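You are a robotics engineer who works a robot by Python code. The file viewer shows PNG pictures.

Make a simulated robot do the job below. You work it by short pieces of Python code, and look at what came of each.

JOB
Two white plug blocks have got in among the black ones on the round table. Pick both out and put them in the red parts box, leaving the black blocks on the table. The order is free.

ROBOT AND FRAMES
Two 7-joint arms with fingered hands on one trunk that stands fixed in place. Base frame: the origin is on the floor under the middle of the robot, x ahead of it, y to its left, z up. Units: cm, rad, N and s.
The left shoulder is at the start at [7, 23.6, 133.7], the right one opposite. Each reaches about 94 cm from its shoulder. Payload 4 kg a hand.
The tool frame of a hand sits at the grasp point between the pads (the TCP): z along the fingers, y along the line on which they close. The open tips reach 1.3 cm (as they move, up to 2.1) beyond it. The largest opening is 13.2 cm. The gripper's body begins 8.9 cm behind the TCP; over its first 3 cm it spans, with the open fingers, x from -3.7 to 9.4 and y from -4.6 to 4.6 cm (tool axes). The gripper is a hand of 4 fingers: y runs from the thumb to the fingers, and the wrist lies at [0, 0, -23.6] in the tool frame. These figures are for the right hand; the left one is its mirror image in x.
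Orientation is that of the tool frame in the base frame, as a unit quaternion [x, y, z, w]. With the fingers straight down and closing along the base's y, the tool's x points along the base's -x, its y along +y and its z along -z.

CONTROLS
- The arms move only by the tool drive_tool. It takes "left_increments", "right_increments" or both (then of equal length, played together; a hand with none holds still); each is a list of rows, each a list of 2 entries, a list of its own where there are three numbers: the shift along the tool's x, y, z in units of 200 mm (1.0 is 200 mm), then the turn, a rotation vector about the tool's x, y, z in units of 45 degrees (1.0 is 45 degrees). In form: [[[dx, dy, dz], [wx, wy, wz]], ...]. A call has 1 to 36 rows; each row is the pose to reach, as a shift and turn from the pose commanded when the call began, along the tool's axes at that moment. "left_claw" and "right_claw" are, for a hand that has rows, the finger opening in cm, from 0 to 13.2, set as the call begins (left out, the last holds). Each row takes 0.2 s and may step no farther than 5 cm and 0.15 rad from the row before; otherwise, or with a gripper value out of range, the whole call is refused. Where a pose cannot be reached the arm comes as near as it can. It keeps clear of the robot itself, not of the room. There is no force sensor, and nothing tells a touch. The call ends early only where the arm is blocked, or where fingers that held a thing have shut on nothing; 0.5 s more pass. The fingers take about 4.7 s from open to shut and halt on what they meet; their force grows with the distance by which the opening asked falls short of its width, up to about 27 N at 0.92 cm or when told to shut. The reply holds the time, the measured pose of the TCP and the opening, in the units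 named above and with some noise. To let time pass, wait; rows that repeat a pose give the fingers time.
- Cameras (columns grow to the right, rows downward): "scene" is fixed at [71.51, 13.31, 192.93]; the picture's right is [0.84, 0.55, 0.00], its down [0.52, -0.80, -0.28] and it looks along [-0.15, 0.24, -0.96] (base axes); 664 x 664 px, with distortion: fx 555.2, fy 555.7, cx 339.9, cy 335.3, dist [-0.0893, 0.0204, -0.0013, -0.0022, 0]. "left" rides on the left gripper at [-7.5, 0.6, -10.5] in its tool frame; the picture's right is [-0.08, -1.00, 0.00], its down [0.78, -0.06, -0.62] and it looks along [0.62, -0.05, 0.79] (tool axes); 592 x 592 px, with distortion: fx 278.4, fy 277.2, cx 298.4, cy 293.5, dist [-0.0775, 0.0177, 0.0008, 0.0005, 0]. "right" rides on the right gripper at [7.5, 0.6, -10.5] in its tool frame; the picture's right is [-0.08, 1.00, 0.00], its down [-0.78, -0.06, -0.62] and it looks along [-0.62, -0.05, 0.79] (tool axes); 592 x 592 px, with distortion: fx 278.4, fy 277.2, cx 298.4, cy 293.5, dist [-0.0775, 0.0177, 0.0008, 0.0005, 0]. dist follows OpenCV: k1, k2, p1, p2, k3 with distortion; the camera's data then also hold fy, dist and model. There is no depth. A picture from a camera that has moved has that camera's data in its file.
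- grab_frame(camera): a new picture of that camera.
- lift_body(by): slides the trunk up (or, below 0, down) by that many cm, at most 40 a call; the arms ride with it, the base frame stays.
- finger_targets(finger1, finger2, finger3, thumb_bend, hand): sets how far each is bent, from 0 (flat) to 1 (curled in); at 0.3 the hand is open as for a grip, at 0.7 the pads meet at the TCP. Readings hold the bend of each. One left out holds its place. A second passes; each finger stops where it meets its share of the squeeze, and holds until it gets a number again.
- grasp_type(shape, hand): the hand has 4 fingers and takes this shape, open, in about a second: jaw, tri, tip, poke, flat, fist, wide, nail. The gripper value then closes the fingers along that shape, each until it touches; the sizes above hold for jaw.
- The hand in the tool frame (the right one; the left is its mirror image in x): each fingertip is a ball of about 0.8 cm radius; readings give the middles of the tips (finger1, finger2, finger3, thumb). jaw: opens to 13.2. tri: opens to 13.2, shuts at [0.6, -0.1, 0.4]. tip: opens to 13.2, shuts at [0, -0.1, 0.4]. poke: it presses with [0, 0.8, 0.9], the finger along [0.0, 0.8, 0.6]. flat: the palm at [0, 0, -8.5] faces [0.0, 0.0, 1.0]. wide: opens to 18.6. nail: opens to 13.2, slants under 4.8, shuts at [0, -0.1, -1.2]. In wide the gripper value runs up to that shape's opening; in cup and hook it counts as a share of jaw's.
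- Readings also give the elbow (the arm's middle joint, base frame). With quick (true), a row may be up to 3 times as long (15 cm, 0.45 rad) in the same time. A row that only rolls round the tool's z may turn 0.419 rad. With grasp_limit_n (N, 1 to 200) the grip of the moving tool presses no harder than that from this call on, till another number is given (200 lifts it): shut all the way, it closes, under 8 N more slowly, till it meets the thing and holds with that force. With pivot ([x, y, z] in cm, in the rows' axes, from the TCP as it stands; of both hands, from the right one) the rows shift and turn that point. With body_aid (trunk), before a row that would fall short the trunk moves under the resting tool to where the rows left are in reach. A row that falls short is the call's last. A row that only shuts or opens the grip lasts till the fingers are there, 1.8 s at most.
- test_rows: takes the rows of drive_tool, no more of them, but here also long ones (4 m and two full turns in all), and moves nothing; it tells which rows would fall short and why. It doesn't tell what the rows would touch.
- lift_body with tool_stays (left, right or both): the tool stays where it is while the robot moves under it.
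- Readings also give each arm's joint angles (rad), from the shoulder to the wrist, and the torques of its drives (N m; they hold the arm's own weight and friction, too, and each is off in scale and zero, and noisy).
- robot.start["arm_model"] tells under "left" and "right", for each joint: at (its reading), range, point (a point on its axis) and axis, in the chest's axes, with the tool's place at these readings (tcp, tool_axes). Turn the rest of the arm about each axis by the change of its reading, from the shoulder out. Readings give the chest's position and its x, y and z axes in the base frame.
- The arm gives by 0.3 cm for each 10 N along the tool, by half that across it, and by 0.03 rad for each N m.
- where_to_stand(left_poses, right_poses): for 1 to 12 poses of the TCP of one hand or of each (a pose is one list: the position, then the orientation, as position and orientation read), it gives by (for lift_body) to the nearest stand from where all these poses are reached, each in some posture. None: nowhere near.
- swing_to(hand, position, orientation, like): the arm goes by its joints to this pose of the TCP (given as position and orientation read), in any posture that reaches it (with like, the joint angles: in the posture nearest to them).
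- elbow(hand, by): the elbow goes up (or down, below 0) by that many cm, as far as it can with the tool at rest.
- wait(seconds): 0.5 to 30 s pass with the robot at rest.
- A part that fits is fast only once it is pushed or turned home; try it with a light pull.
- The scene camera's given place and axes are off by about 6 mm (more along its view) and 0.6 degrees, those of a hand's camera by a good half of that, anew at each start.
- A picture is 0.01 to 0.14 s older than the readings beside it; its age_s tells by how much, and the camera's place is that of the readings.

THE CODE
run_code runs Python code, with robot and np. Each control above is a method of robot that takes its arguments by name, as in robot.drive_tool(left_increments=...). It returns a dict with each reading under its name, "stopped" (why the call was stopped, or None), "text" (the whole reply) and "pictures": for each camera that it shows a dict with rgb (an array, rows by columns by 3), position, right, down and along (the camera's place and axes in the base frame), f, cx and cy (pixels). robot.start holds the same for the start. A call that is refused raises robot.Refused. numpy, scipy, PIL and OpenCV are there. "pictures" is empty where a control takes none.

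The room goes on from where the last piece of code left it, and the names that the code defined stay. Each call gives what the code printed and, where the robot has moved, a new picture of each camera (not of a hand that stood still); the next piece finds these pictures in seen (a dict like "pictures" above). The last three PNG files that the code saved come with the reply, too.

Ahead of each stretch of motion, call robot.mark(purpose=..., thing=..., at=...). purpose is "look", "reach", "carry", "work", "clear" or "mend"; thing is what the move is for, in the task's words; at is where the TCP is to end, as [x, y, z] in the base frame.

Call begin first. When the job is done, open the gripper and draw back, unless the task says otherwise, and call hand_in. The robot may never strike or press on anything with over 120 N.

Request:
begin()

```text
The code runs in /workdir/runs/start0.
time_s: 0.0
left_position: [38.05, 45.87, 122.44]
left_orientation: [-0.002, 1.0, 0.0, 0.001]
left_width: 13.17
left_shape: jaw
left_bend: [0.3, 0.3, 0.3, 0.3]
left_fingertips: [[-2.3, 7.37, 0.44], [0.03, 7.34, 0.52], [2.32, 7.37, 0.49], [-0.01, -7.61, 0.43]]
left_joint angles: [0.084, 2.388, -0.066, 2.07, -1.14, 0.714, -2.543]
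left_joint torques: [8.01, 12.61, 6.31, -5.51, -0.03, -0.07, 0.07]
left_elbow: [8.12, 47.68, 159.12]
right_position: [56.17, 3.04, 109.57]
right_orientation: [0.0, 1.0, -0.001, 0.0]
right_width: 13.18
right_shape: jaw
right_bend: [0.3, 0.3, 0.3, 0.3]
right_fingertips: [[2.28, 7.4, 0.51], [-0.11, 7.4, 0.49], [-2.24, 7.41, 0.52], [0.05, -7.51, 0.39]]
right_joint angles: [1.986, 0.0, -1.991, 1.347, -1.251, 0.496, 1.339]
right_joint torques: [20.79, 2.51, 5.32, -5.79, 0.46, 0.0, 0.06]
right_elbow: [39.25, -20.69, 146.68]
trunk travel left (down, up): [-81.6, 12.4]
chest position: [0.35, 0.2, 133.65]
chest axes: [[1.0, 0.0004, -0.0031], [-0.0004, 1.0, -0.0018], [0.0031, 0.0018, 1.0]]
at 0 s; pictures: scene, right, left
```

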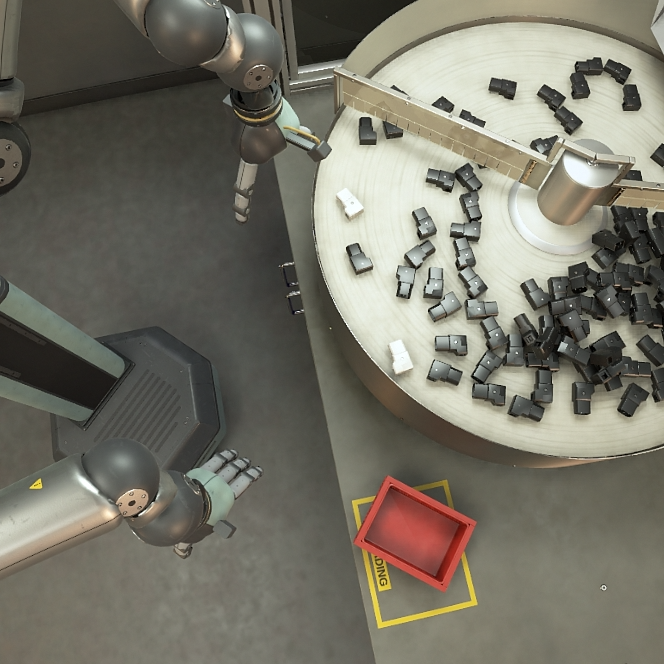

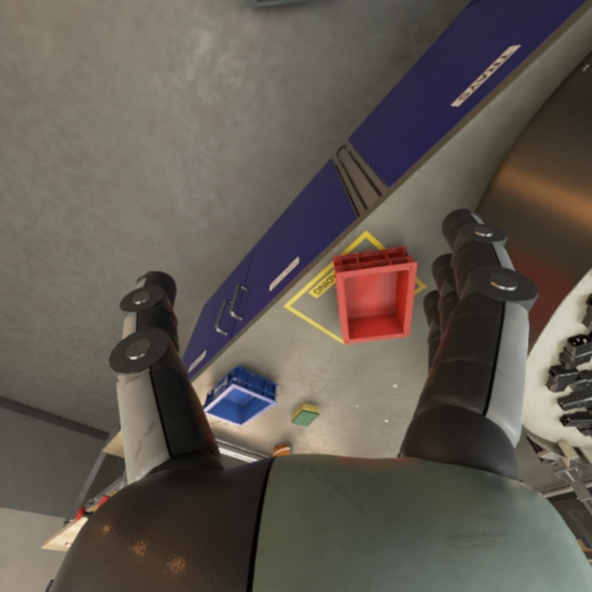

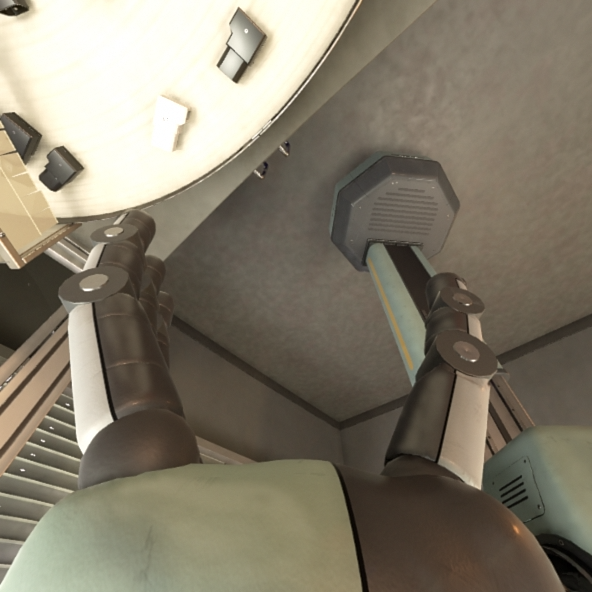

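```python
import cv2, json
from PIL import Image
S=robot.start
print(S.keys())
for k,p in S['pictures'].items():
    print(k,{a:b for a,b in p.items() if a!='rgb'})
    Image.fromarray(p['rgb']).save(f'start_{k}.png')
print(S['arm_model'])
def crop(p,box,s,name):
    im=Image.fromarray(p['rgb'] if isinstance(p,dict) else p).crop(box)
    im=im.resize((int(im.width*s),int(im.height*s)),Image.BICUBIC); im.save(name)
crop(S['pictures']['scene'],(300,150,500,400),4,'a.png')
crop(S['pictures']['left'],(100,0,300,200),4,'b.png')
crop(S['pictures']['scene'],(330,450,500,640),5,'c.png')
```

```text
dict_keys(['stopped', 'text', 'time_s', 'left_position', 'left_orientation', 'left_width', 'left_shape', 'left_bend', 'left_fingertips', 'left_joint angles', 'left_joint torques', 'left_elbow', 'right_position', 'right_orientation', 'right_width', 'right_shape', 'right_bend', 'right_fingertips', 'right_joint angles', 'right_joint torques', 'right_elbow', 'trunk travel left (down, up)', 'chest position', 'chest axes', 'pictures', 'arm_model'])
scene {'position': array([ 71.51,  13.31, 192.93]), 'right': array([0.8381, 0.5456, 0.    ]), 'down': array([ 0.5232, -0.8037, -0.2836]), 'along': array([-0.1547,  0.2377, -0.9589]), 'f': 555.2, 'cx': 339.9, 'cy': 335.3, 'fy': 555.7, 'dist': array([-0.0893,  0.0204, -0.0013, -0.0022,  0.    ]), 'model': 'radial', 'age_s': 0.103}
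right {'position': array([ 48.67,   3.52, 120.11]), 'right': array([ 0.078 ,  0.9969, -0.0017]), 'down': array([ 0.7855, -0.0604,  0.6158]), 'along': array([ 0.6139, -0.0493, -0.7879]), 'f': 278.4, 'cx': 298.4, 'cy': 293.5, 'fy': 277.2, 'dist': array([-0.0775,  0.0177,  0.0008,  0.0005,  0.    ]), 'model': 'radial', 'age_s': 0.111}
left {'position': array([ 45.46,  46.5 , 132.84]), 'right': array([ 0.0793, -0.9968,  0.0031]), 'down': array([-0.7839, -0.0604,  0.6179]), 'along': array([-0.6158, -0.0514, -0.7862]), 'f': 278.4, 'cx': 298.4, 'cy': 293.5, 'fy': 277.2, 'dist': array([-0.0775,  0.0177,  0.0008,  0.0005,  0.    ]), 'model': 'radial', 'age_s': 0.09}
{'left': {'at': [0.08412, 2.38691, -0.06667, 2.07048, -1.13935, 0.71332, -2.54242], 'range': [[-1.15192, 2.96706], [-0.40143, 2.56563], [-2.56563, 2.56563], [0.03491, 2.51327], [-1.46608, 1.46608], [-2.00713, 2.00713], [-3.00197, 3.00197]], 'point': [[6.59, 15.99, 0.08], [6.59, 23.31, 0.09], [5.93, 30.44, 7.66], [7.52, 47.22, 25.47], [34.23, 41.19, 18.8], [37.16, 45.44, 12.89], [37.19, 45.45, 7.39]], 'axis': [[0.0, -1.0, -0.0018], [0.9962, -0.0001, 0.0871], [0.0635, -0.6838, -0.7269], [-0.0068, 0.7281, -0.6855], [-0.4225, -0.6234, -0.6579], [-0.8261, 0.5635, -0.0034], [-0.0054, -0.002, 1.0]], 'slides': [False, False, False, False, False, False, False], 'tcp': [37.29, 45.49, -10.75], 'tool_axes': [[-1.0, -0.0005, -0.0054], [-0.0005, 1.0, 0.002], [0.0054, 0.002, -1.0]]}, 'right': {'at': [1.98653, -0.00087, -1.99212, 1.34687, -1.25175, 0.4955, 1.33902], 'range': [[-1.15192, 2.96706], [-0.40143, 2.56563], [-2.56563, 2.56563], [0.03491, 2.51327], [-1.46608, 1.46608], [-2.00713, 2.00713], [-3.00197, 3.00197]], 'point': [[6.59, -16.46, 0.02], [6.59, -23.79, 0.01], [16.11, -23.79, 4.24], [38.84, -20.92, 12.96], [51.73, 3.39,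 6.83], [55.39, 2.55, -0.06], [55.42, 2.56, -5.56]], 'axis': [[0.0, -1.0, -0.0018], [0.4067, 0.0016, -0.9136], [0.9136, 0.0001, 0.4067], [-0.3714, 0.4075, 0.8343], [0.854, -0.2026, 0.4792], [0.2294, 0.9733, 0.0027], [0.0048, 0.0017, -1.0]], 'slides': [False, False, False, False, False, False, False], 'tcp': [55.51, 2.59, -23.7], 'tool_axes': [[-1.0, -0.0003, -0.0048], [-0.0003, 1.0, 0.0017], [0.0048, 0.0017, -1.0]]}}
at 0 s; pictures: a.png, b.png, c.png
```

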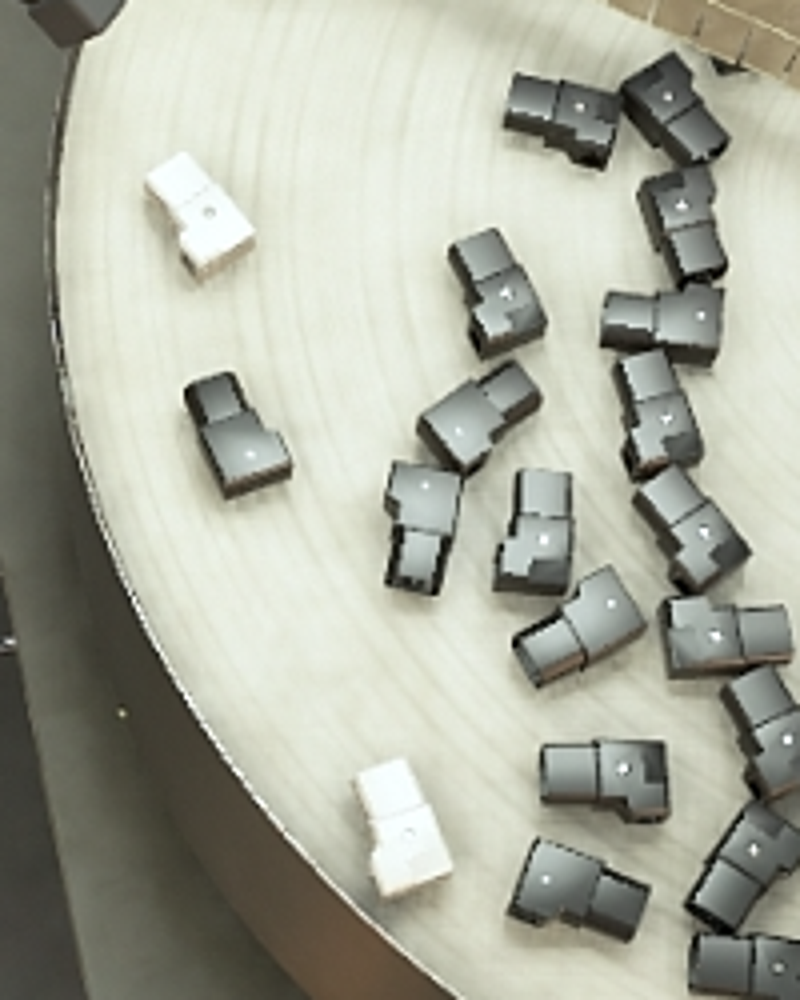

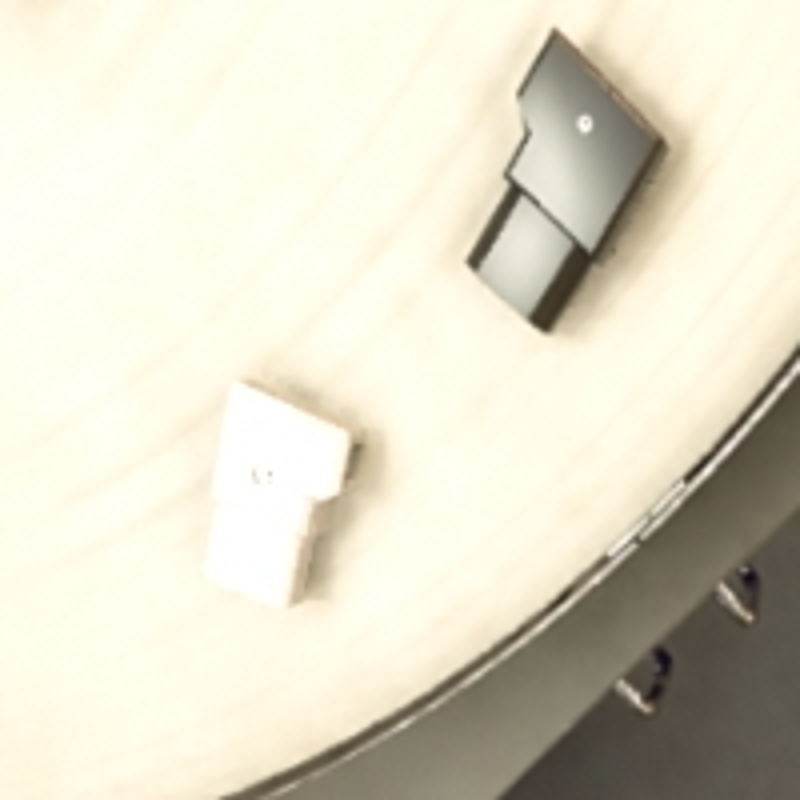

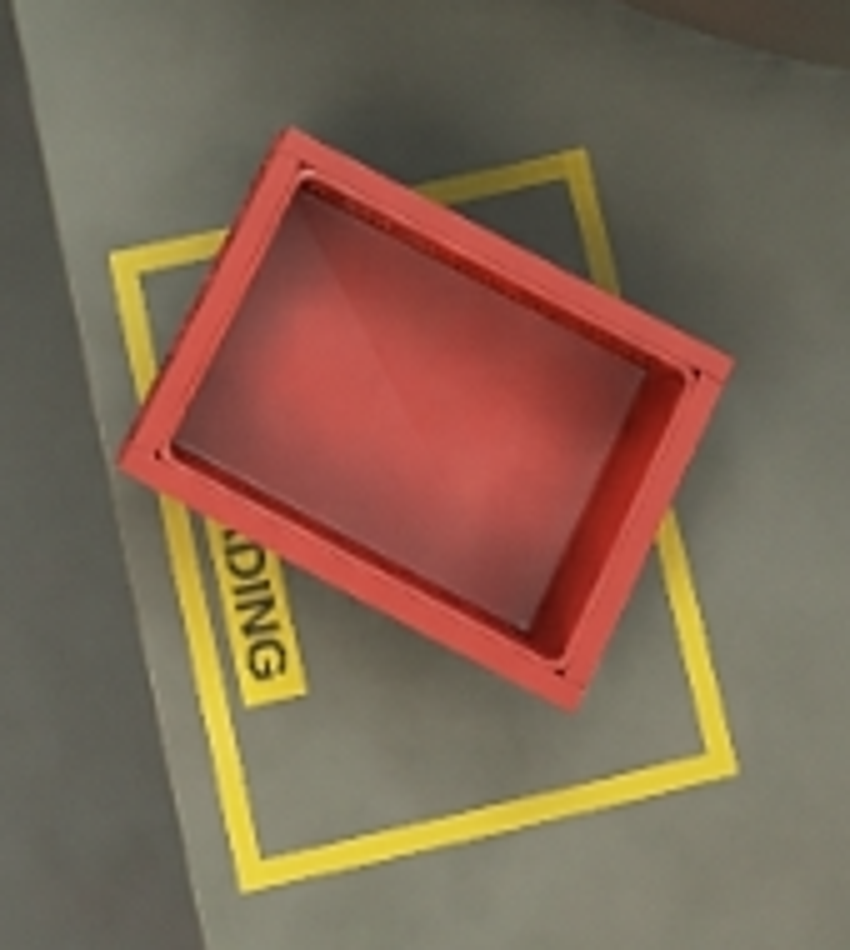

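```python
from scipy.spatial.transform import Rotation as Rot
def KD(p):
    return np.array([[p['f'],0,p['cx']],[0,p.get('fy',p['f']),p['cy']],[0,0,1.]]), np.array(p.get('dist',np.zeros(5)),float)
def Rc(p): return np.array([p['right'],p['down'],p['along']],float).T
def ray(p,uv):
    K,D=KD(p)
    x=cv2.undistortPointsIter(np.array([[uv]],float),K,D,None,None,(3,100,1e-9))[0,0]
    d=Rc(p)@np.array([x[0],x[1],1]); return np.array(p['position'],float),d/np.linalg.norm(d)
def onz(p,uv,z):
    o,d=ray(p,uv); return o+d*(z-o[2])/d[2]
def tri(*obs):
    A=np.zeros((3,3));b=np.zeros(3);rs=[]
    for p,uv in obs:
        o,d=ray(p,uv);M=np.eye(3)-np.outer(d,d);A+=M;b+=M@o;rs.append((o,M))
    X=np.linalg.solve(A,b); return X.round(2),[round(float(np.linalg.norm(M@(X-o))),2) for o,M in rs]
def proj(p,X):
    K,D=KD(p);X=np.atleast_2d(np.array(X,float))
    c=(X-p['position'])@Rc(p)
    return cv2.projectPoints(c,np.zeros(3),np.zeros(3),K,D)[0][:,0]
sc,lc,rc=[S['pictures'][k] for k in('scene','left','right')]
print('white1 dot',tri((sc,(300+209/4-.5,150+212/4-.5)),(lc,(100+262/4-.5,474/4-.5))))
print('black dot',tri((sc,(300+250/4-.5,150+455/4-.5)),(lc,(100+585/4-.5,123/4-.5))))
g=robot.grab_frame(camera='scene'); print(g['text'])
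s2=g['pictures']['scene']
crop(s2,(300,150,500,400),4,'a.png')
crop(rc,(270,210,450,370),5,'b.png')
crop(s2,(300,0,664,480),2.5,'c.png')
```

```text
white1 dot (array([40.54, 65.12, 88.01]), [0.29, 0.29])
black dot (array([50.5 , 52.99, 91.54]), [0.37, 0.37])
taken
at 0 s; pictures: a.png, b.png, c.png
```

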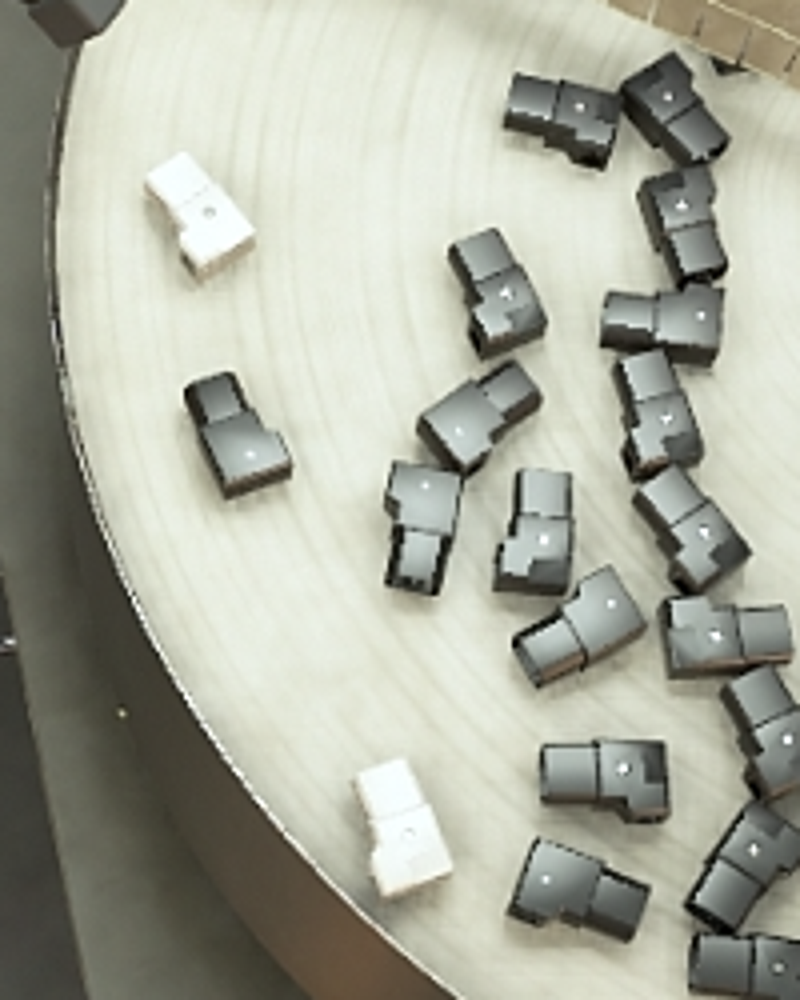

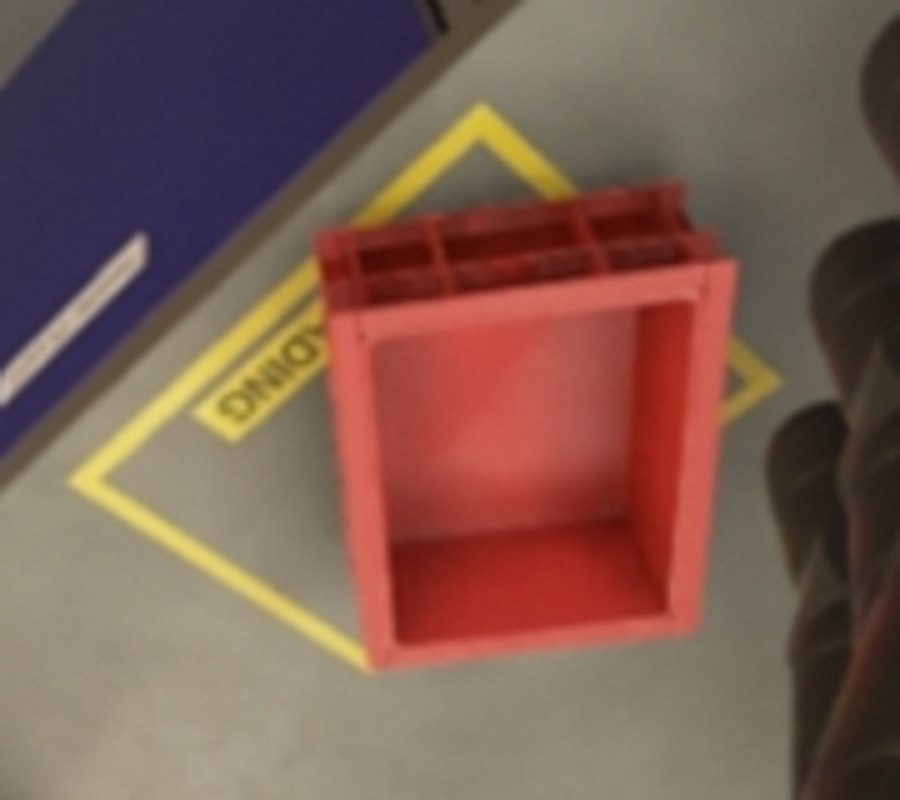

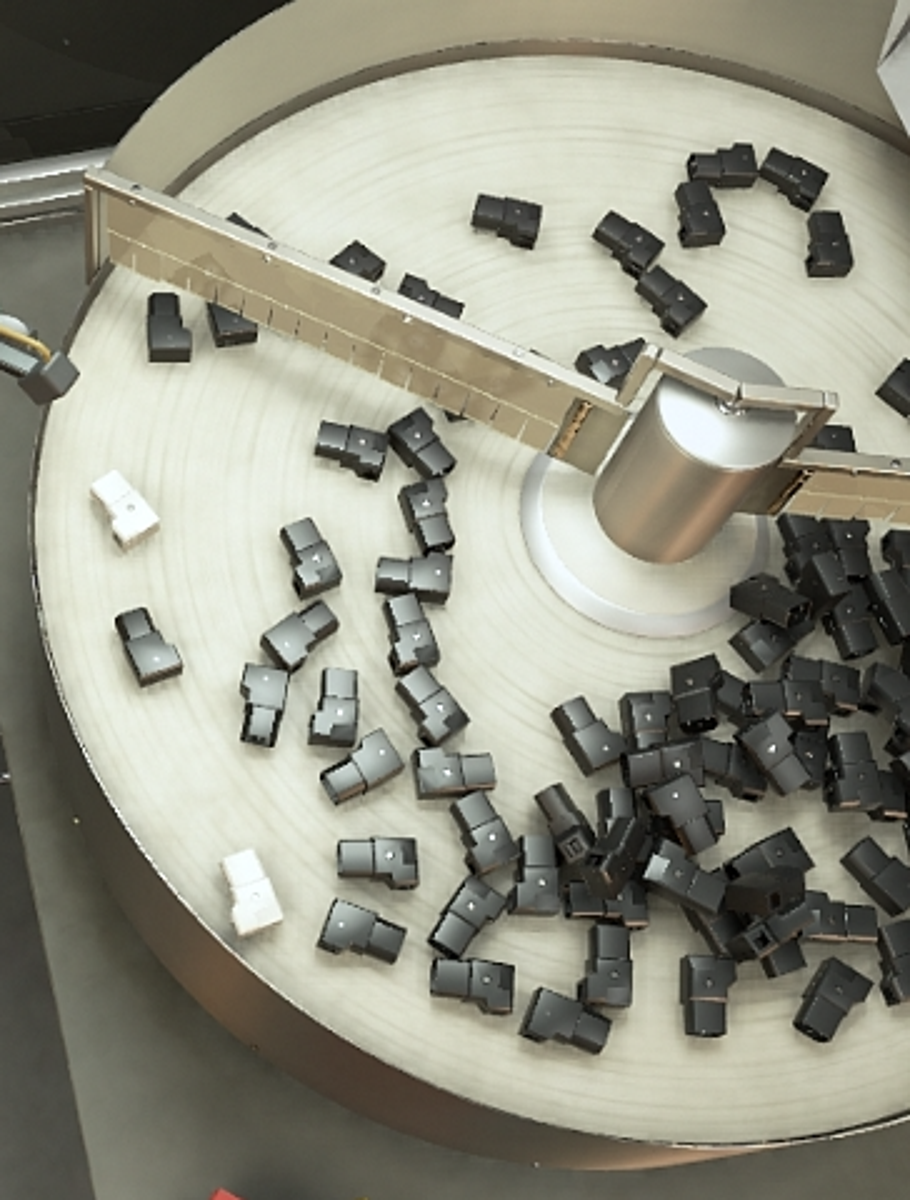

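```python
def c5(x,y): return (330+x/5-.5,450+y/5-.5)
def r5(x,y): return (270+x/5-.5,210+y/5-.5)
for n,a,b in [('near -y',c5(119,465),r5(328,312)),('near +y',c5(290,126),r5(737,260)),('far +y',c5(735,360),r5(697,631)),('far -y',c5(577,714),r5(372,670)),
  ('tape1',c5(109,254),r5(482,101)),('tape2',c5(585,148),r5(782,379)),('tape3',c5(243,893),r5(68,481)),('floor far+y',c5(645,372),r5(628,520))]:
    print(n,tri((sc,a),(rc,b)))
crop(rc,(492,240,592,480),5,'a.png')
crop(lc,(0,0,380,280),3,'b.png')
```

```text
near -y (array([78.45,  7.82, 76.  ]), [0.3, 0.3])
near +y (array([76.97, 22.86, 76.53]), [0.37, 0.37])
far +y (array([97.19, 24.75, 76.34]), [0.4, 0.4])
far -y (array([98.79,  9.78, 76.13]), [0.48, 0.48])
tape1 (array([73.68, 14.65, 68.76]), [0.4, 0.4])
tape2 (array([88.76, 29.68, 68.69]), [0.39, 0.39])
tape3 (array([92.63, -4.12, 68.26]), [0.36, 0.36])
floor far+y (array([95.46, 22.86, 70.47]), [0.44, 0.44])
at 0 s; pictures: a.png, b.png
```

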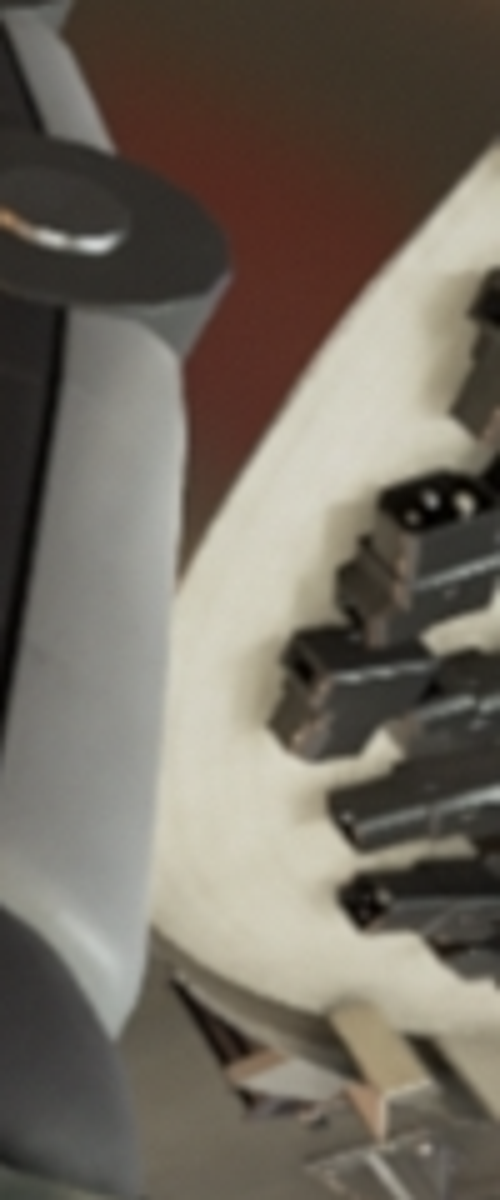

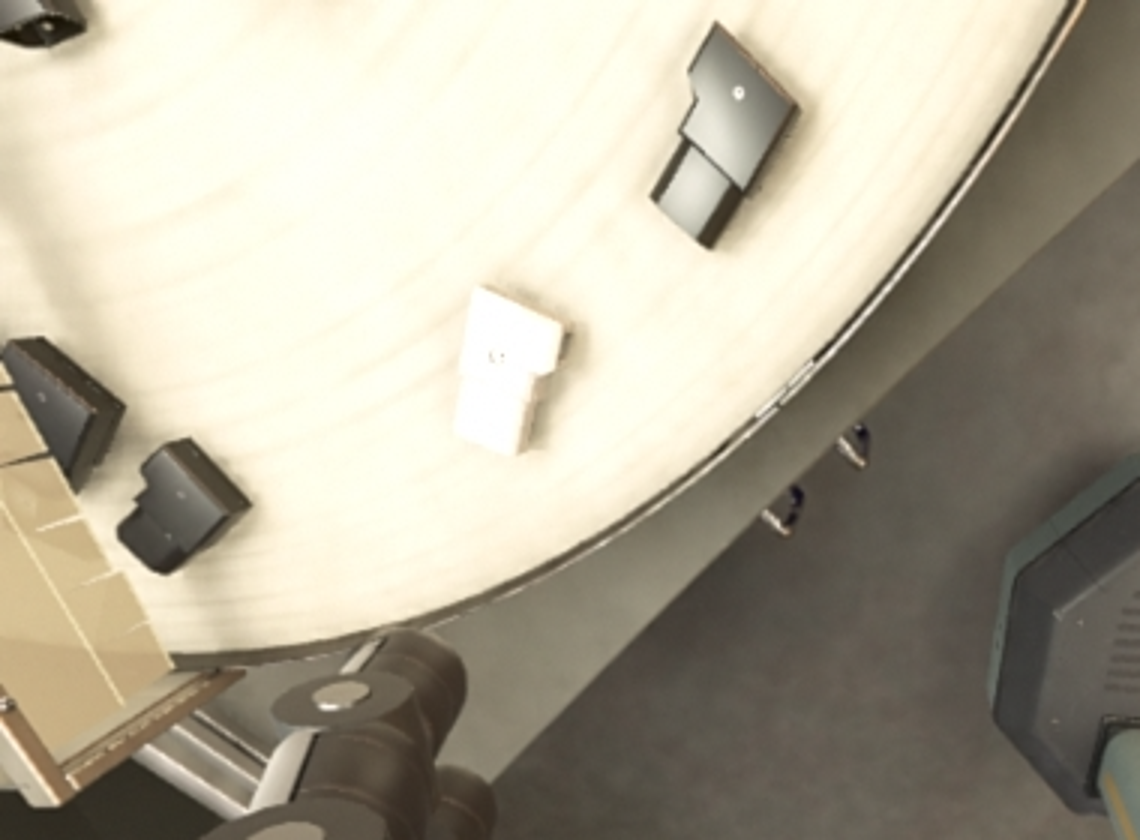

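```python
from scipy.optimize import least_squares
def c4(x,y): return (300+x/4-.5,150+y/4-.5)
def c25(x,y): return (300+x/2.5-.5,y/2.5-.5)
rim_s=[c4(76,45),c4(55,130),c4(47,230),c4(53,340),c4(75,450),c4(110,550),c4(160,650),c4(230,755),c4(310,850),c4(400,940),c4(460,997),c25(470,1092),c25(600,1131),c25(750,1147),c25(900,1133)]
def l3(x,y): return (x/3-.5,y/3-.5)
rim_l=[l3(1083,3),l3(1000,138),l3(900,272),l3(790,395),l3(700,472),l3(600,543),l3(500,598),l3(330,655)]
def rr(x,y): return (492+x/5-.5,240+y/5-.5)
rim_r=[rr(498,143),rr(400,252),rr(300,378),rr(240,475),rr(185,585)]
def res(v,sets):
    out=[]
    for p,pts in sets:
        for uv in pts:
            X=onz(p,uv,v[2]); out.append(np.hypot(*(X[:2]-v[:2]))-v[3])
    return out
for sets in ([(sc,rim_s),(lc,rim_l)],[(sc,rim_s),(rc,rim_r)],[(sc,rim_s),(lc,rim_l),(rc,rim_r)]):
    r=least_squares(res,[75,80,90,45],args=(sets,)); print(r.x.round(2),np.round(r.fun,2))
for z in(88,90,92):
    print(z,'w1',onz(sc,c4(200,215),z).round(2),'w2',onz(sc,c4(402,828),z).round(2))
crop(sc,(325,180,375,230),16,'a.png')
crop(sc,(375,330,425,380),16,'b.png')
crop(sc,(420,340,600,470),6,'c.png')
```

```text
[ 77.9   83.03 100.45  49.18] [-1.09 -0.65 -0.37 -0.1   0.08  0.15  0.14  0.06 -0.01  0.05  0.31 -0.3
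 -0.3  -0.14  0.34 -0.37 -0.12  0.12  0.39  0.44  0.5   0.53  0.35]
[78.37 86.25 94.43 51.22] [-0.48 -0.13  0.04  0.2   0.29  0.28  0.18  0.03 -0.1  -0.07  0.19 -0.46
 -0.4  -0.11  0.58  0.02  0.12  0.18 -0.03 -0.35]
[78.05 86.74 94.57 51.8 ] [-1.18 -0.78 -0.53 -0.29 -0.12 -0.08 -0.11 -0.2  -0.27 -0.2   0.09 -0.48
 -0.39 -0.1   0.56  0.44  0.48  0.49  0.57  0.49  0.48  0.48  0.39  0.04
  0.16  0.24  0.05 -0.26]
88 w1 [40.32 65.   88.  ] w2 [66.77 42.11 88.  ]
90 w1 [40.92 64.01 90.  ] w2 [66.86 41.56 90.  ]
92 w1 [41.51 63.03 92.  ] w2 [66.95 41.01 92.  ]
at 0 s; pictures: a.png, b.png, c.png
```

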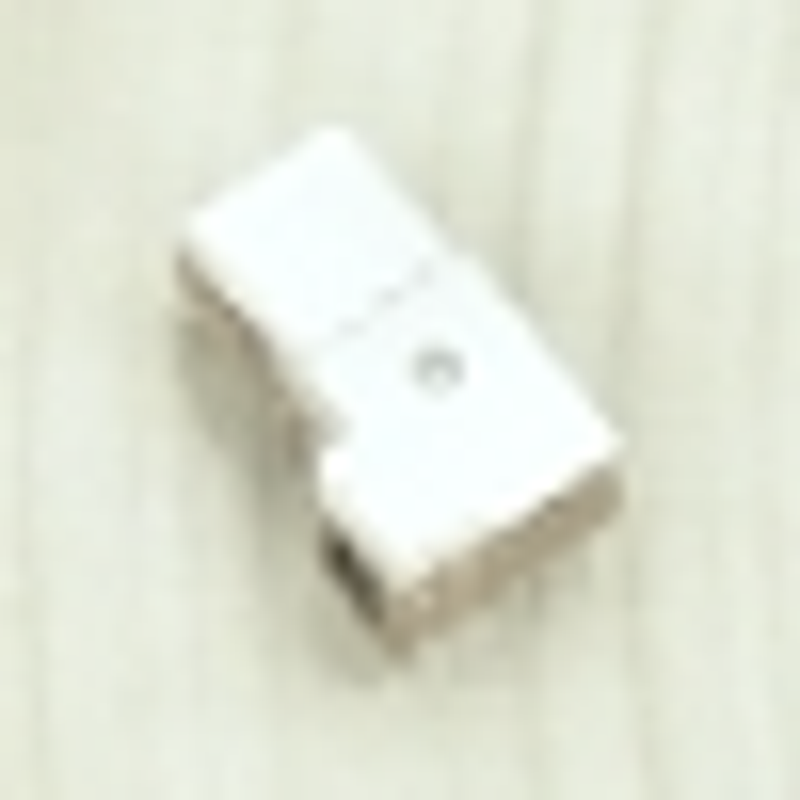

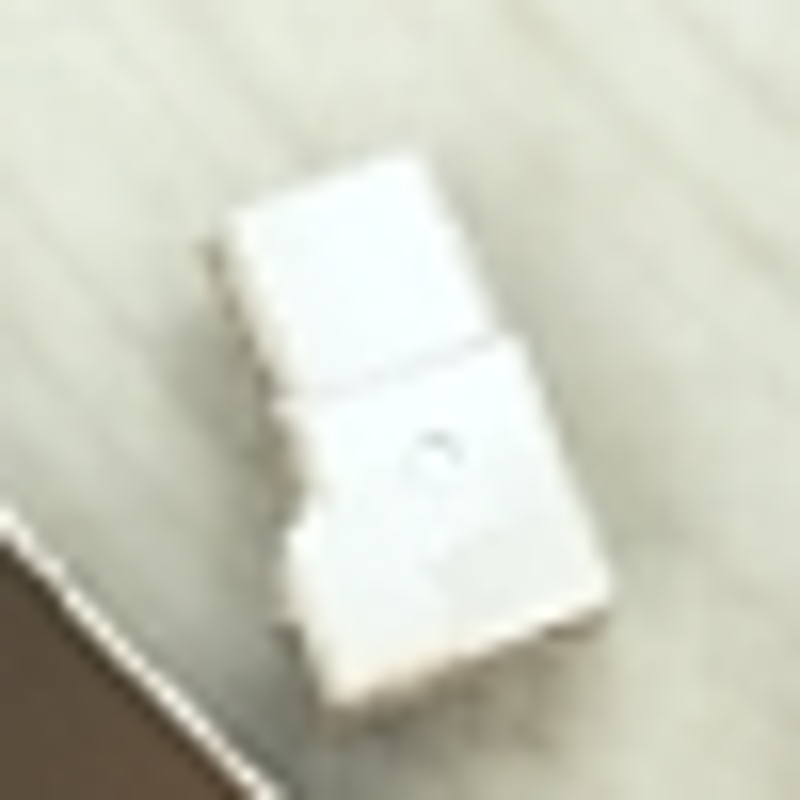

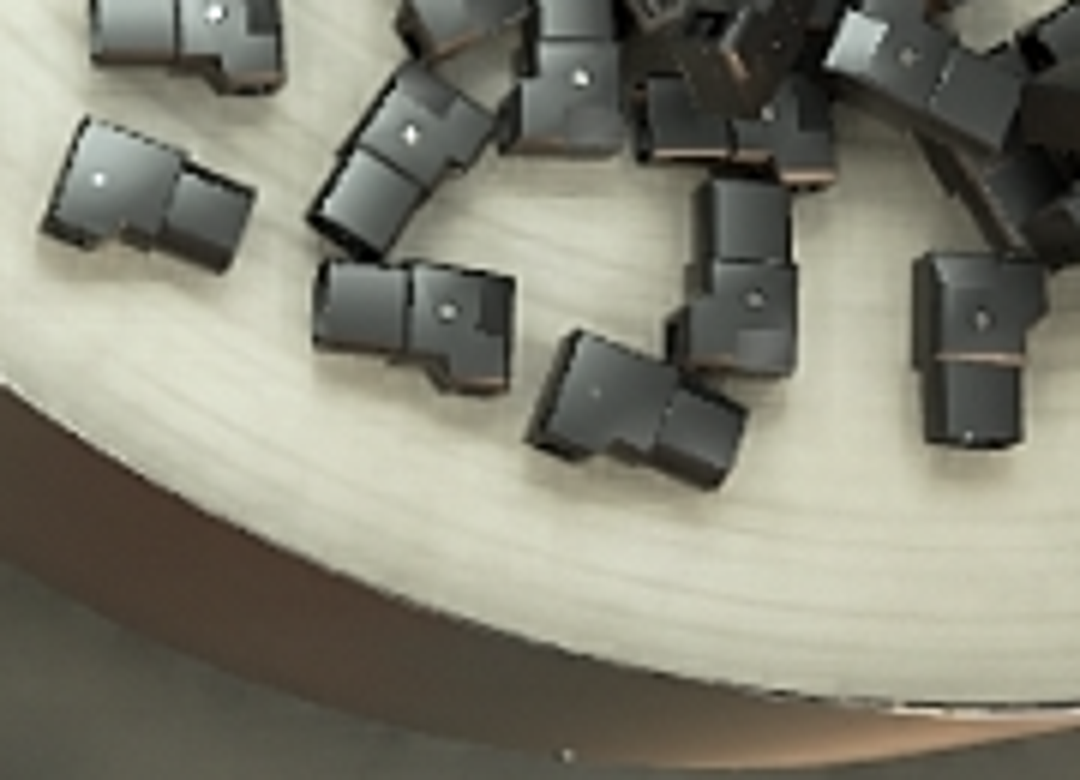

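```python
def pose(r,h='left'): return np.array(r[h+'_position'],float),Rot.from_quat(r[h+'_orientation']).as_matrix()
def toolpt(p,r,h,uv,x):
    P,R=pose(r,h);o,d=ray(p,uv);o=R.T@(o-P);d=R.T@d
    return (o+d*(x-o[0])/d[0]).round(2)
for n,uv,x in[('f pip',(93,283),-3.4),('f dip',(114,231),-3.3),('t pip',(466,351),-1.2),('t dip',(463,297),-1.1)]:
    print(n,toolpt(lc,S,'left',uv,x))
print('nose',tri((sc,(472.2,390.3)),(rc,rr(430,500))))
print('corner',tri((sc,(420+712/6-.5,340+487/6-.5)),(rc,rr(305,757))))
a16=lambda x,y:(325+x/16-.5,180+y/16-.5)
b16=lambda x,y:(375+x/16-.5,330+y/16-.5)
for f,pts in((a16,[(185,225),(340,122),(625,440),(400,590),(320,470)]),(b16,[(225,212),(415,148),(615,590),(335,700),(285,540)])):
    X=np.array([onz(sc,f(*q),91) for q in pts]);print(X.round(2))
    d=X[2]-X[1];print('len',np.linalg.norm(d),np.degrees(np.arctan2(d[1],d[0])),'w',np.linalg.norm(X[2]-X[3]),np.linalg.norm(X[0]-X[1]))
crop(sc,(200,60,350,240),5,'a.png')
crop(sc,(130,430,280,580),6,'b.png')
for h in('left','right'):
    P,R=pose(S,h);print(h,proj(sc,P+np.array(S[h+'_fingertips'])@R.T).round(1))
```

```text
f pip [-3.4   5.11 -5.3 ]
f dip [-3.3   6.14 -2.45]
t pip [-1.2  -5.14 -4.89]
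t dip [-1.1  -6.52 -1.95]
nose (array([81.28, 42.49, 93.66]), [0.24, 0.24])
corner (array([93.9 , 44.13, 94.51]), [0.49, 0.49])
[[37.64 63.91 91.  ]
 [38.5  66.3  91.  ]
 [44.12 64.38 91.  ]
 [42.86 60.96 91.  ]
 [41.06 61.85 91.  ]]
len 5.942144835755266 -18.938013651130536 w 3.640540313887114 2.5413310790004906
[[63.66 42.4  91.  ]
 [65.16 44.32 91.  ]
 [69.96 40.98 91.  ]
 [67.88 38.04 91.  ]
 [66.37 39.37 91.  ]]
len 5.85777086508642 -34.81891941173989 w 3.600731621277887 2.430972134708518
left [[310.7 146. ]
 [297.8 139.4]
 [285.3 132.3]
 [239.4 213.5]]
right [[230.6 448.2]
 [243.5 457.1]
 [255.3 465.1]
 [182.7 543.5]]
at 0 s; pictures: a.png, b.png
```

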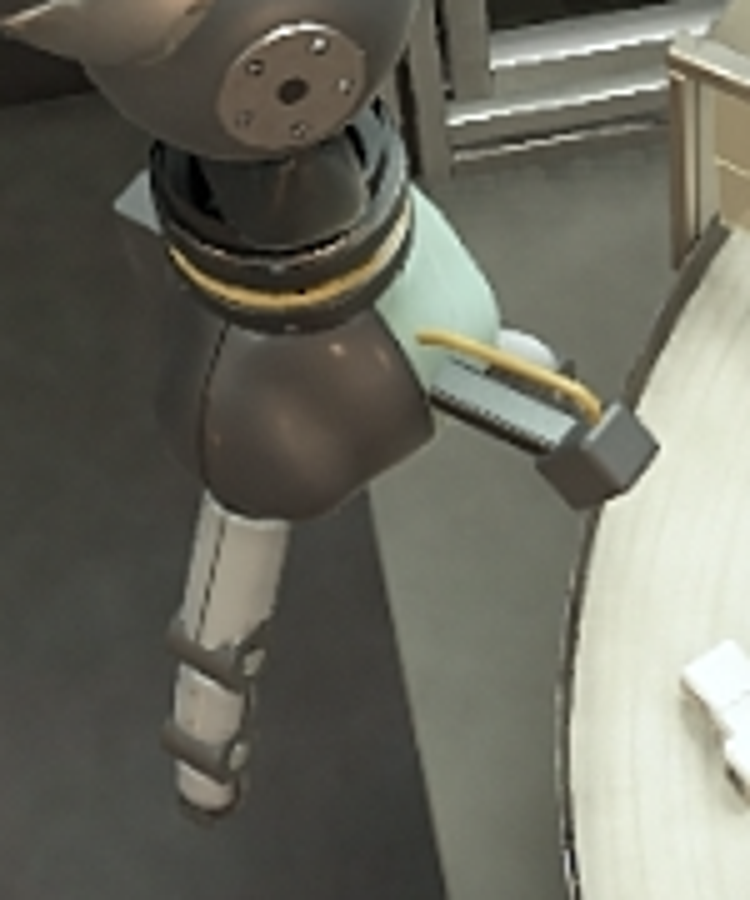

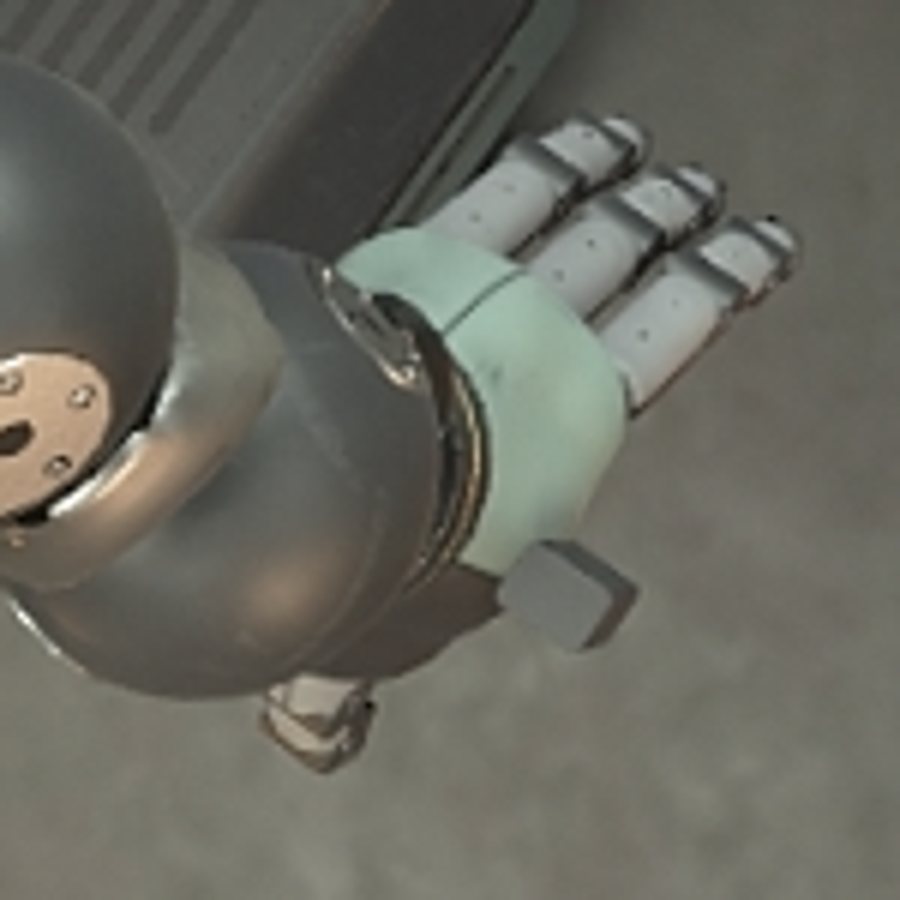

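```python
from scipy.spatial.transform import Slerp
R0=np.diag([-1.,1,-1])
def ori(yaw,tilt=0,tdir=0):
    # yaw about Z (deg); fingers lean by tilt (deg) toward heading tdir
    a=np.radians(tdir);ax=np.array([np.sin(a),-np.cos(a),0])
    return Rot.from_rotvec(ax*np.radians(tilt)).as_matrix()@Rot.from_euler('z',yaw,degrees=True).as_matrix()@R0
def PQ(P,R): return [float(v) for v in P]+[float(v) for v in Rot.from_matrix(R).as_quat()]
print(ori(0,30,0)[:,2])
for z in (91,93,95): print(z,onz(lc,l3(505,368),z).round(2),onz(sc,a16(400,350),z).round(2))
w1=PQ([42,61.5,93],ori(-19));w2=PQ([67,40.5,93],ori(-35))
print('w1',robot.where_to_stand(left_poses=[w1])['text'])
print('w2',robot.where_to_stand(left_poses=[w2])['text'])
for t in(20,30,35,40,45,50):
  for x in (84,87):
    b=PQ([x,16.5,72.5],ori(0,t,0))
    print(t,x,robot.where_to_stand(left_poses=[b])['text'],'|',robot.where_to_stand(left_poses=[w1,w2,b])['text'])
```

```text
[ 0.5        0.        -0.8660254]
91 [40.28 63.32 91.  ] [40.98 63.89 91.  ]
93 [40.53 62.52 93.  ] [41.58 62.9  93.  ]
95 [40.78 61.71 95.  ] [42.18 61.91 95.  ]
w1 by: 0.0
w2 by: -10.0
20 84 by: None | by: None
20 87 by: None | by: None
30 84 by: -40.0 | by: None
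30 87 by: None | by: None
35 84 by: -40.0 | by: None
35 87 by: -40.0 | by: None
40 84 by: -40.0 | by: -20.0
40 87 by: -40.0 | by: None
45 84 by: -40.0 | by: -20.0
45 87 by: -40.0 | by: None
50 84 by: -40.0 | by: -20.0
50 87 by: -40.0 | by: None
at 0 s; pictures: scene
```

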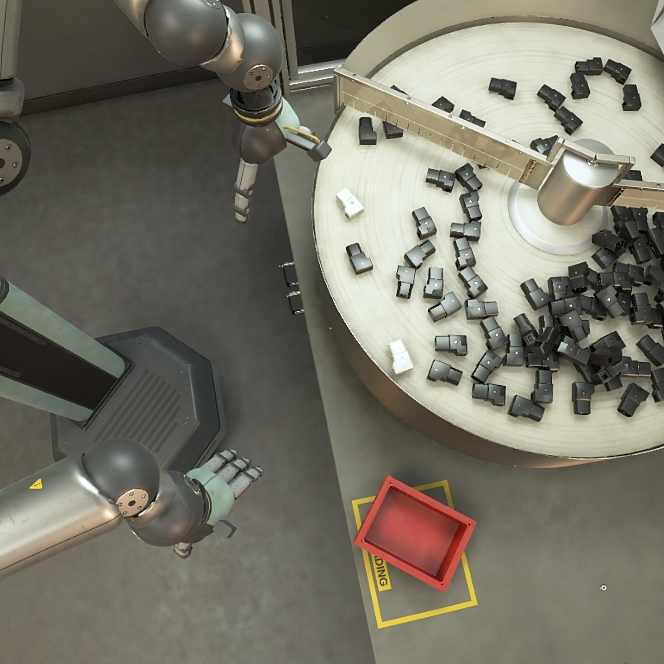

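```python
AM=S['arm_model']
def fk(q,h='left',dz=0,r=S):
    m=AM[h];pts=np.array(m['point'],float);ax=np.array(m['axis'],float);tcp=np.array(m['tcp'],float);T=np.array(m['tool_axes'],float).T
    Rm=np.eye(3);t=np.zeros(3);out=[]
    for i in range(7):
        out.append(Rm@pts[i]+t)
        Ri=Rot.from_rotvec(ax[i]/np.linalg.norm(ax[i])*(q[i]-m['at'][i])).as_matrix()
        t=t+Rm@(pts[i]-Ri@pts[i]);Rm=Rm@Ri
    C=np.array(r['chest axes']).T;c=np.array(r['chest position'])+[0,0,dz]
    return C@(Rm@tcp+t)+c,C@Rm@T,np.array(out)@C.T+c
def ik(P,R,q0,h='left',dz=0,r=S,w=0.05):
    rg=np.array(AM[h]['range']);q0=np.clip(q0,rg[:,0]+.031,rg[:,1]-.031)
    def f(q):
        p,Rr,_=fk(q,h,dz,r);return np.r_[p-P,30*Rot.from_matrix(Rr@R.T).as_rotvec(),w*(q-q0)]
    s=least_squares(f,q0,bounds=(rg[:,0]+.03,rg[:,1]-.03),max_nfev=60)
    return s.x,np.linalg.norm(s.fun[:6])
q0=np.array(S['left_joint angles']);print(fk(q0)[0],fk(q0)[2].round(1))
print(fk(np.array(S['right_joint angles']),'right')[2].round(1))
for dz in(-20,-25,-30):
    q=q0;print('dz',dz)
    for n,P,R in[('pre1',[41,62,104],ori(-19)),('w1',[41,62,92],ori(-19)),('pre2',[67,40.5,102],ori(-35)),('w2',[67,40.5,92],ori(-35)),('b40',[85,16.5,72],ori(5,40,5)),('b45',[87,16.5,72],ori(5,45,5)),('b35',[85,16.5,72],ori(5,35,5))]:
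        q,e=ik(np.array(P),R,q,dz=dz);J=fk(q,dz=dz)[2]
        print(n,round(e,2),q.round(2),'elbow',J[3].round(0),'wr',J[4].round(0),J[5].round(0))
```

```text
[ 37.59132823  45.69185524 122.74817351] [[  6.9  16.2 133.7]
 [  6.9  23.5 133.7]
 [  6.3  30.6 141.2]
 [  7.9  47.4 159. ]
 [ 34.6  41.4 152.3]
 [ 37.5  45.7 146.4]
 [ 37.5  45.7 140.9]]
[[  6.9 -16.3 133.7]
 [  6.9 -23.6 133.7]
 [ 16.5 -23.6 137.9]
 [ 39.2 -20.7 146.5]
 [ 52.1   3.6 140.3]
 [ 55.7   2.8 133.4]
 [ 55.8   2.8 127.9]]
dz -20
pre1 4.62 [-0.16  2.54 -0.49  1.63 -0.61  0.9  -2.97] elbow [ 14.  45. 141.] wr [ 38.  56. 130.] [ 40.  62. 125.]
w1 0.0 [-0.35  2.5  -0.54  1.68 -0.43  0.75 -2.97] elbow [ 19.  46. 138.] wr [ 38.  57. 121.] [ 41.  62. 116.]
pre2 7.37 [-0.7   2.54  0.45  1.4  -0.96  0.7  -2.97] elbow [ 28.  42. 134.] wr [ 55.  37. 129.] [ 59.  41. 123.]
w2 5.24 [-0.88  2.54  0.46  1.36 -0.87  0.62 -2.97] elbow [ 31.  42. 130.] wr [ 58.  38. 121.] [ 61.  41. 115.]
b40 19.08 [-1.12  2.54  0.57  1.65 -0.29 -0.24 -2.13] elbow [ 35.  42. 124.] wr [ 53.  30. 107.] [ 57.  28. 100.]
b45 20.22 [-1.12  2.54  0.56  1.64 -0.25 -0.28 -2.15] elbow [ 35.  42. 124.] wr [ 53.  30. 107.] [ 58.  28. 100.]
b35 19.31 [-1.12  2.54  0.59  1.63 -0.33 -0.18 -2.11] elbow [ 35.  42. 124.] wr [ 54.  30. 107.] [ 58.  28. 101.]
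dz -25
pre1 7.06 [-0.07  2.54 -0.44  1.64 -0.73  0.91 -2.97] elbow [ 12.  44. 136.] wr [ 37.  55. 129.] [ 40.  61. 124.]
w1 1.26 [-0.28  2.54 -0.54  1.66 -0.48  0.83 -2.97] elbow [ 17.  45. 134.] wr [ 38.  57. 120.] [ 41.  62. 115.]
pre2 8.78 [-0.62  2.54  0.46  1.4  -1.    0.73 -2.97] elbow [ 26.  42. 131.] wr [ 54.  37. 128.] [ 58.  41. 122.]
w2 6.18 [-0.79  2.54  0.46  1.38 -0.92  0.66 -2.97] elbow [ 30.  42. 127.] wr [ 56.  37. 120.] [ 60.  41. 114.]
b40 16.3 [-1.12  2.54  0.65  1.62 -0.36 -0.23 -2.14] elbow [ 35.  42. 119.] wr [ 54.  29. 104.] [58. 27. 97.]
b45 17.36 [-1.12  2.54  0.63  1.62 -0.31 -0.28 -2.16] elbow [ 35.  42. 119.] wr [ 54.  29. 103.] [59. 27. 97.]
b35 16.64 [-1.12  2.54  0.66  1.6  -0.4  -0.16 -2.12] elbow [ 35.  42. 119.] wr [ 55.  29. 104.] [59. 27. 98.]
dz -30
pre1 9.48 [ 0.02  2.54 -0.36  1.65 -0.86  0.9  -2.97] elbow [  9.  44. 132.] wr [ 36.  53. 127.] [ 38.  59. 123.]
w1 3.65 [-0.2   2.54 -0.51  1.64 -0.57  0.89 -2.97] elbow [ 15.  45. 130.] wr [ 38.  57. 119.] [ 41.  62. 114.]
pre2 10.39 [-0.54  2.54  0.46  1.41 -1.03  0.76 -2.97] elbow [ 24.  42. 127.] wr [ 52.  37. 126.] [ 57.  40. 121.]
w2 7.37 [-0.7   2.54  0.45  1.4  -0.96  0.7  -2.97] elbow [ 28.  42. 124.] wr [ 55.  37. 119.] [ 59.  41. 113.]
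b40 13.88 [-1.12  2.54  0.73  1.59 -0.44 -0.22 -2.15] elbow [ 35.  42. 114.] wr [ 55.  28. 101.] [60. 26. 95.]
b45 14.85 [-1.12  2.54  0.7   1.59 -0.38 -0.27 -2.17] elbow [ 35.  42. 114.] wr [ 55.  28. 101.] [60. 26. 94.]
b35 14.36 [-1.12  2.54  0.75  1.57 -0.48 -0.15 -2.14] elbow [ 35.  42. 115.] wr [ 56.  28. 102.] [60. 26. 96.]
at 0 s; pictures: none, as the robot has not moved
```

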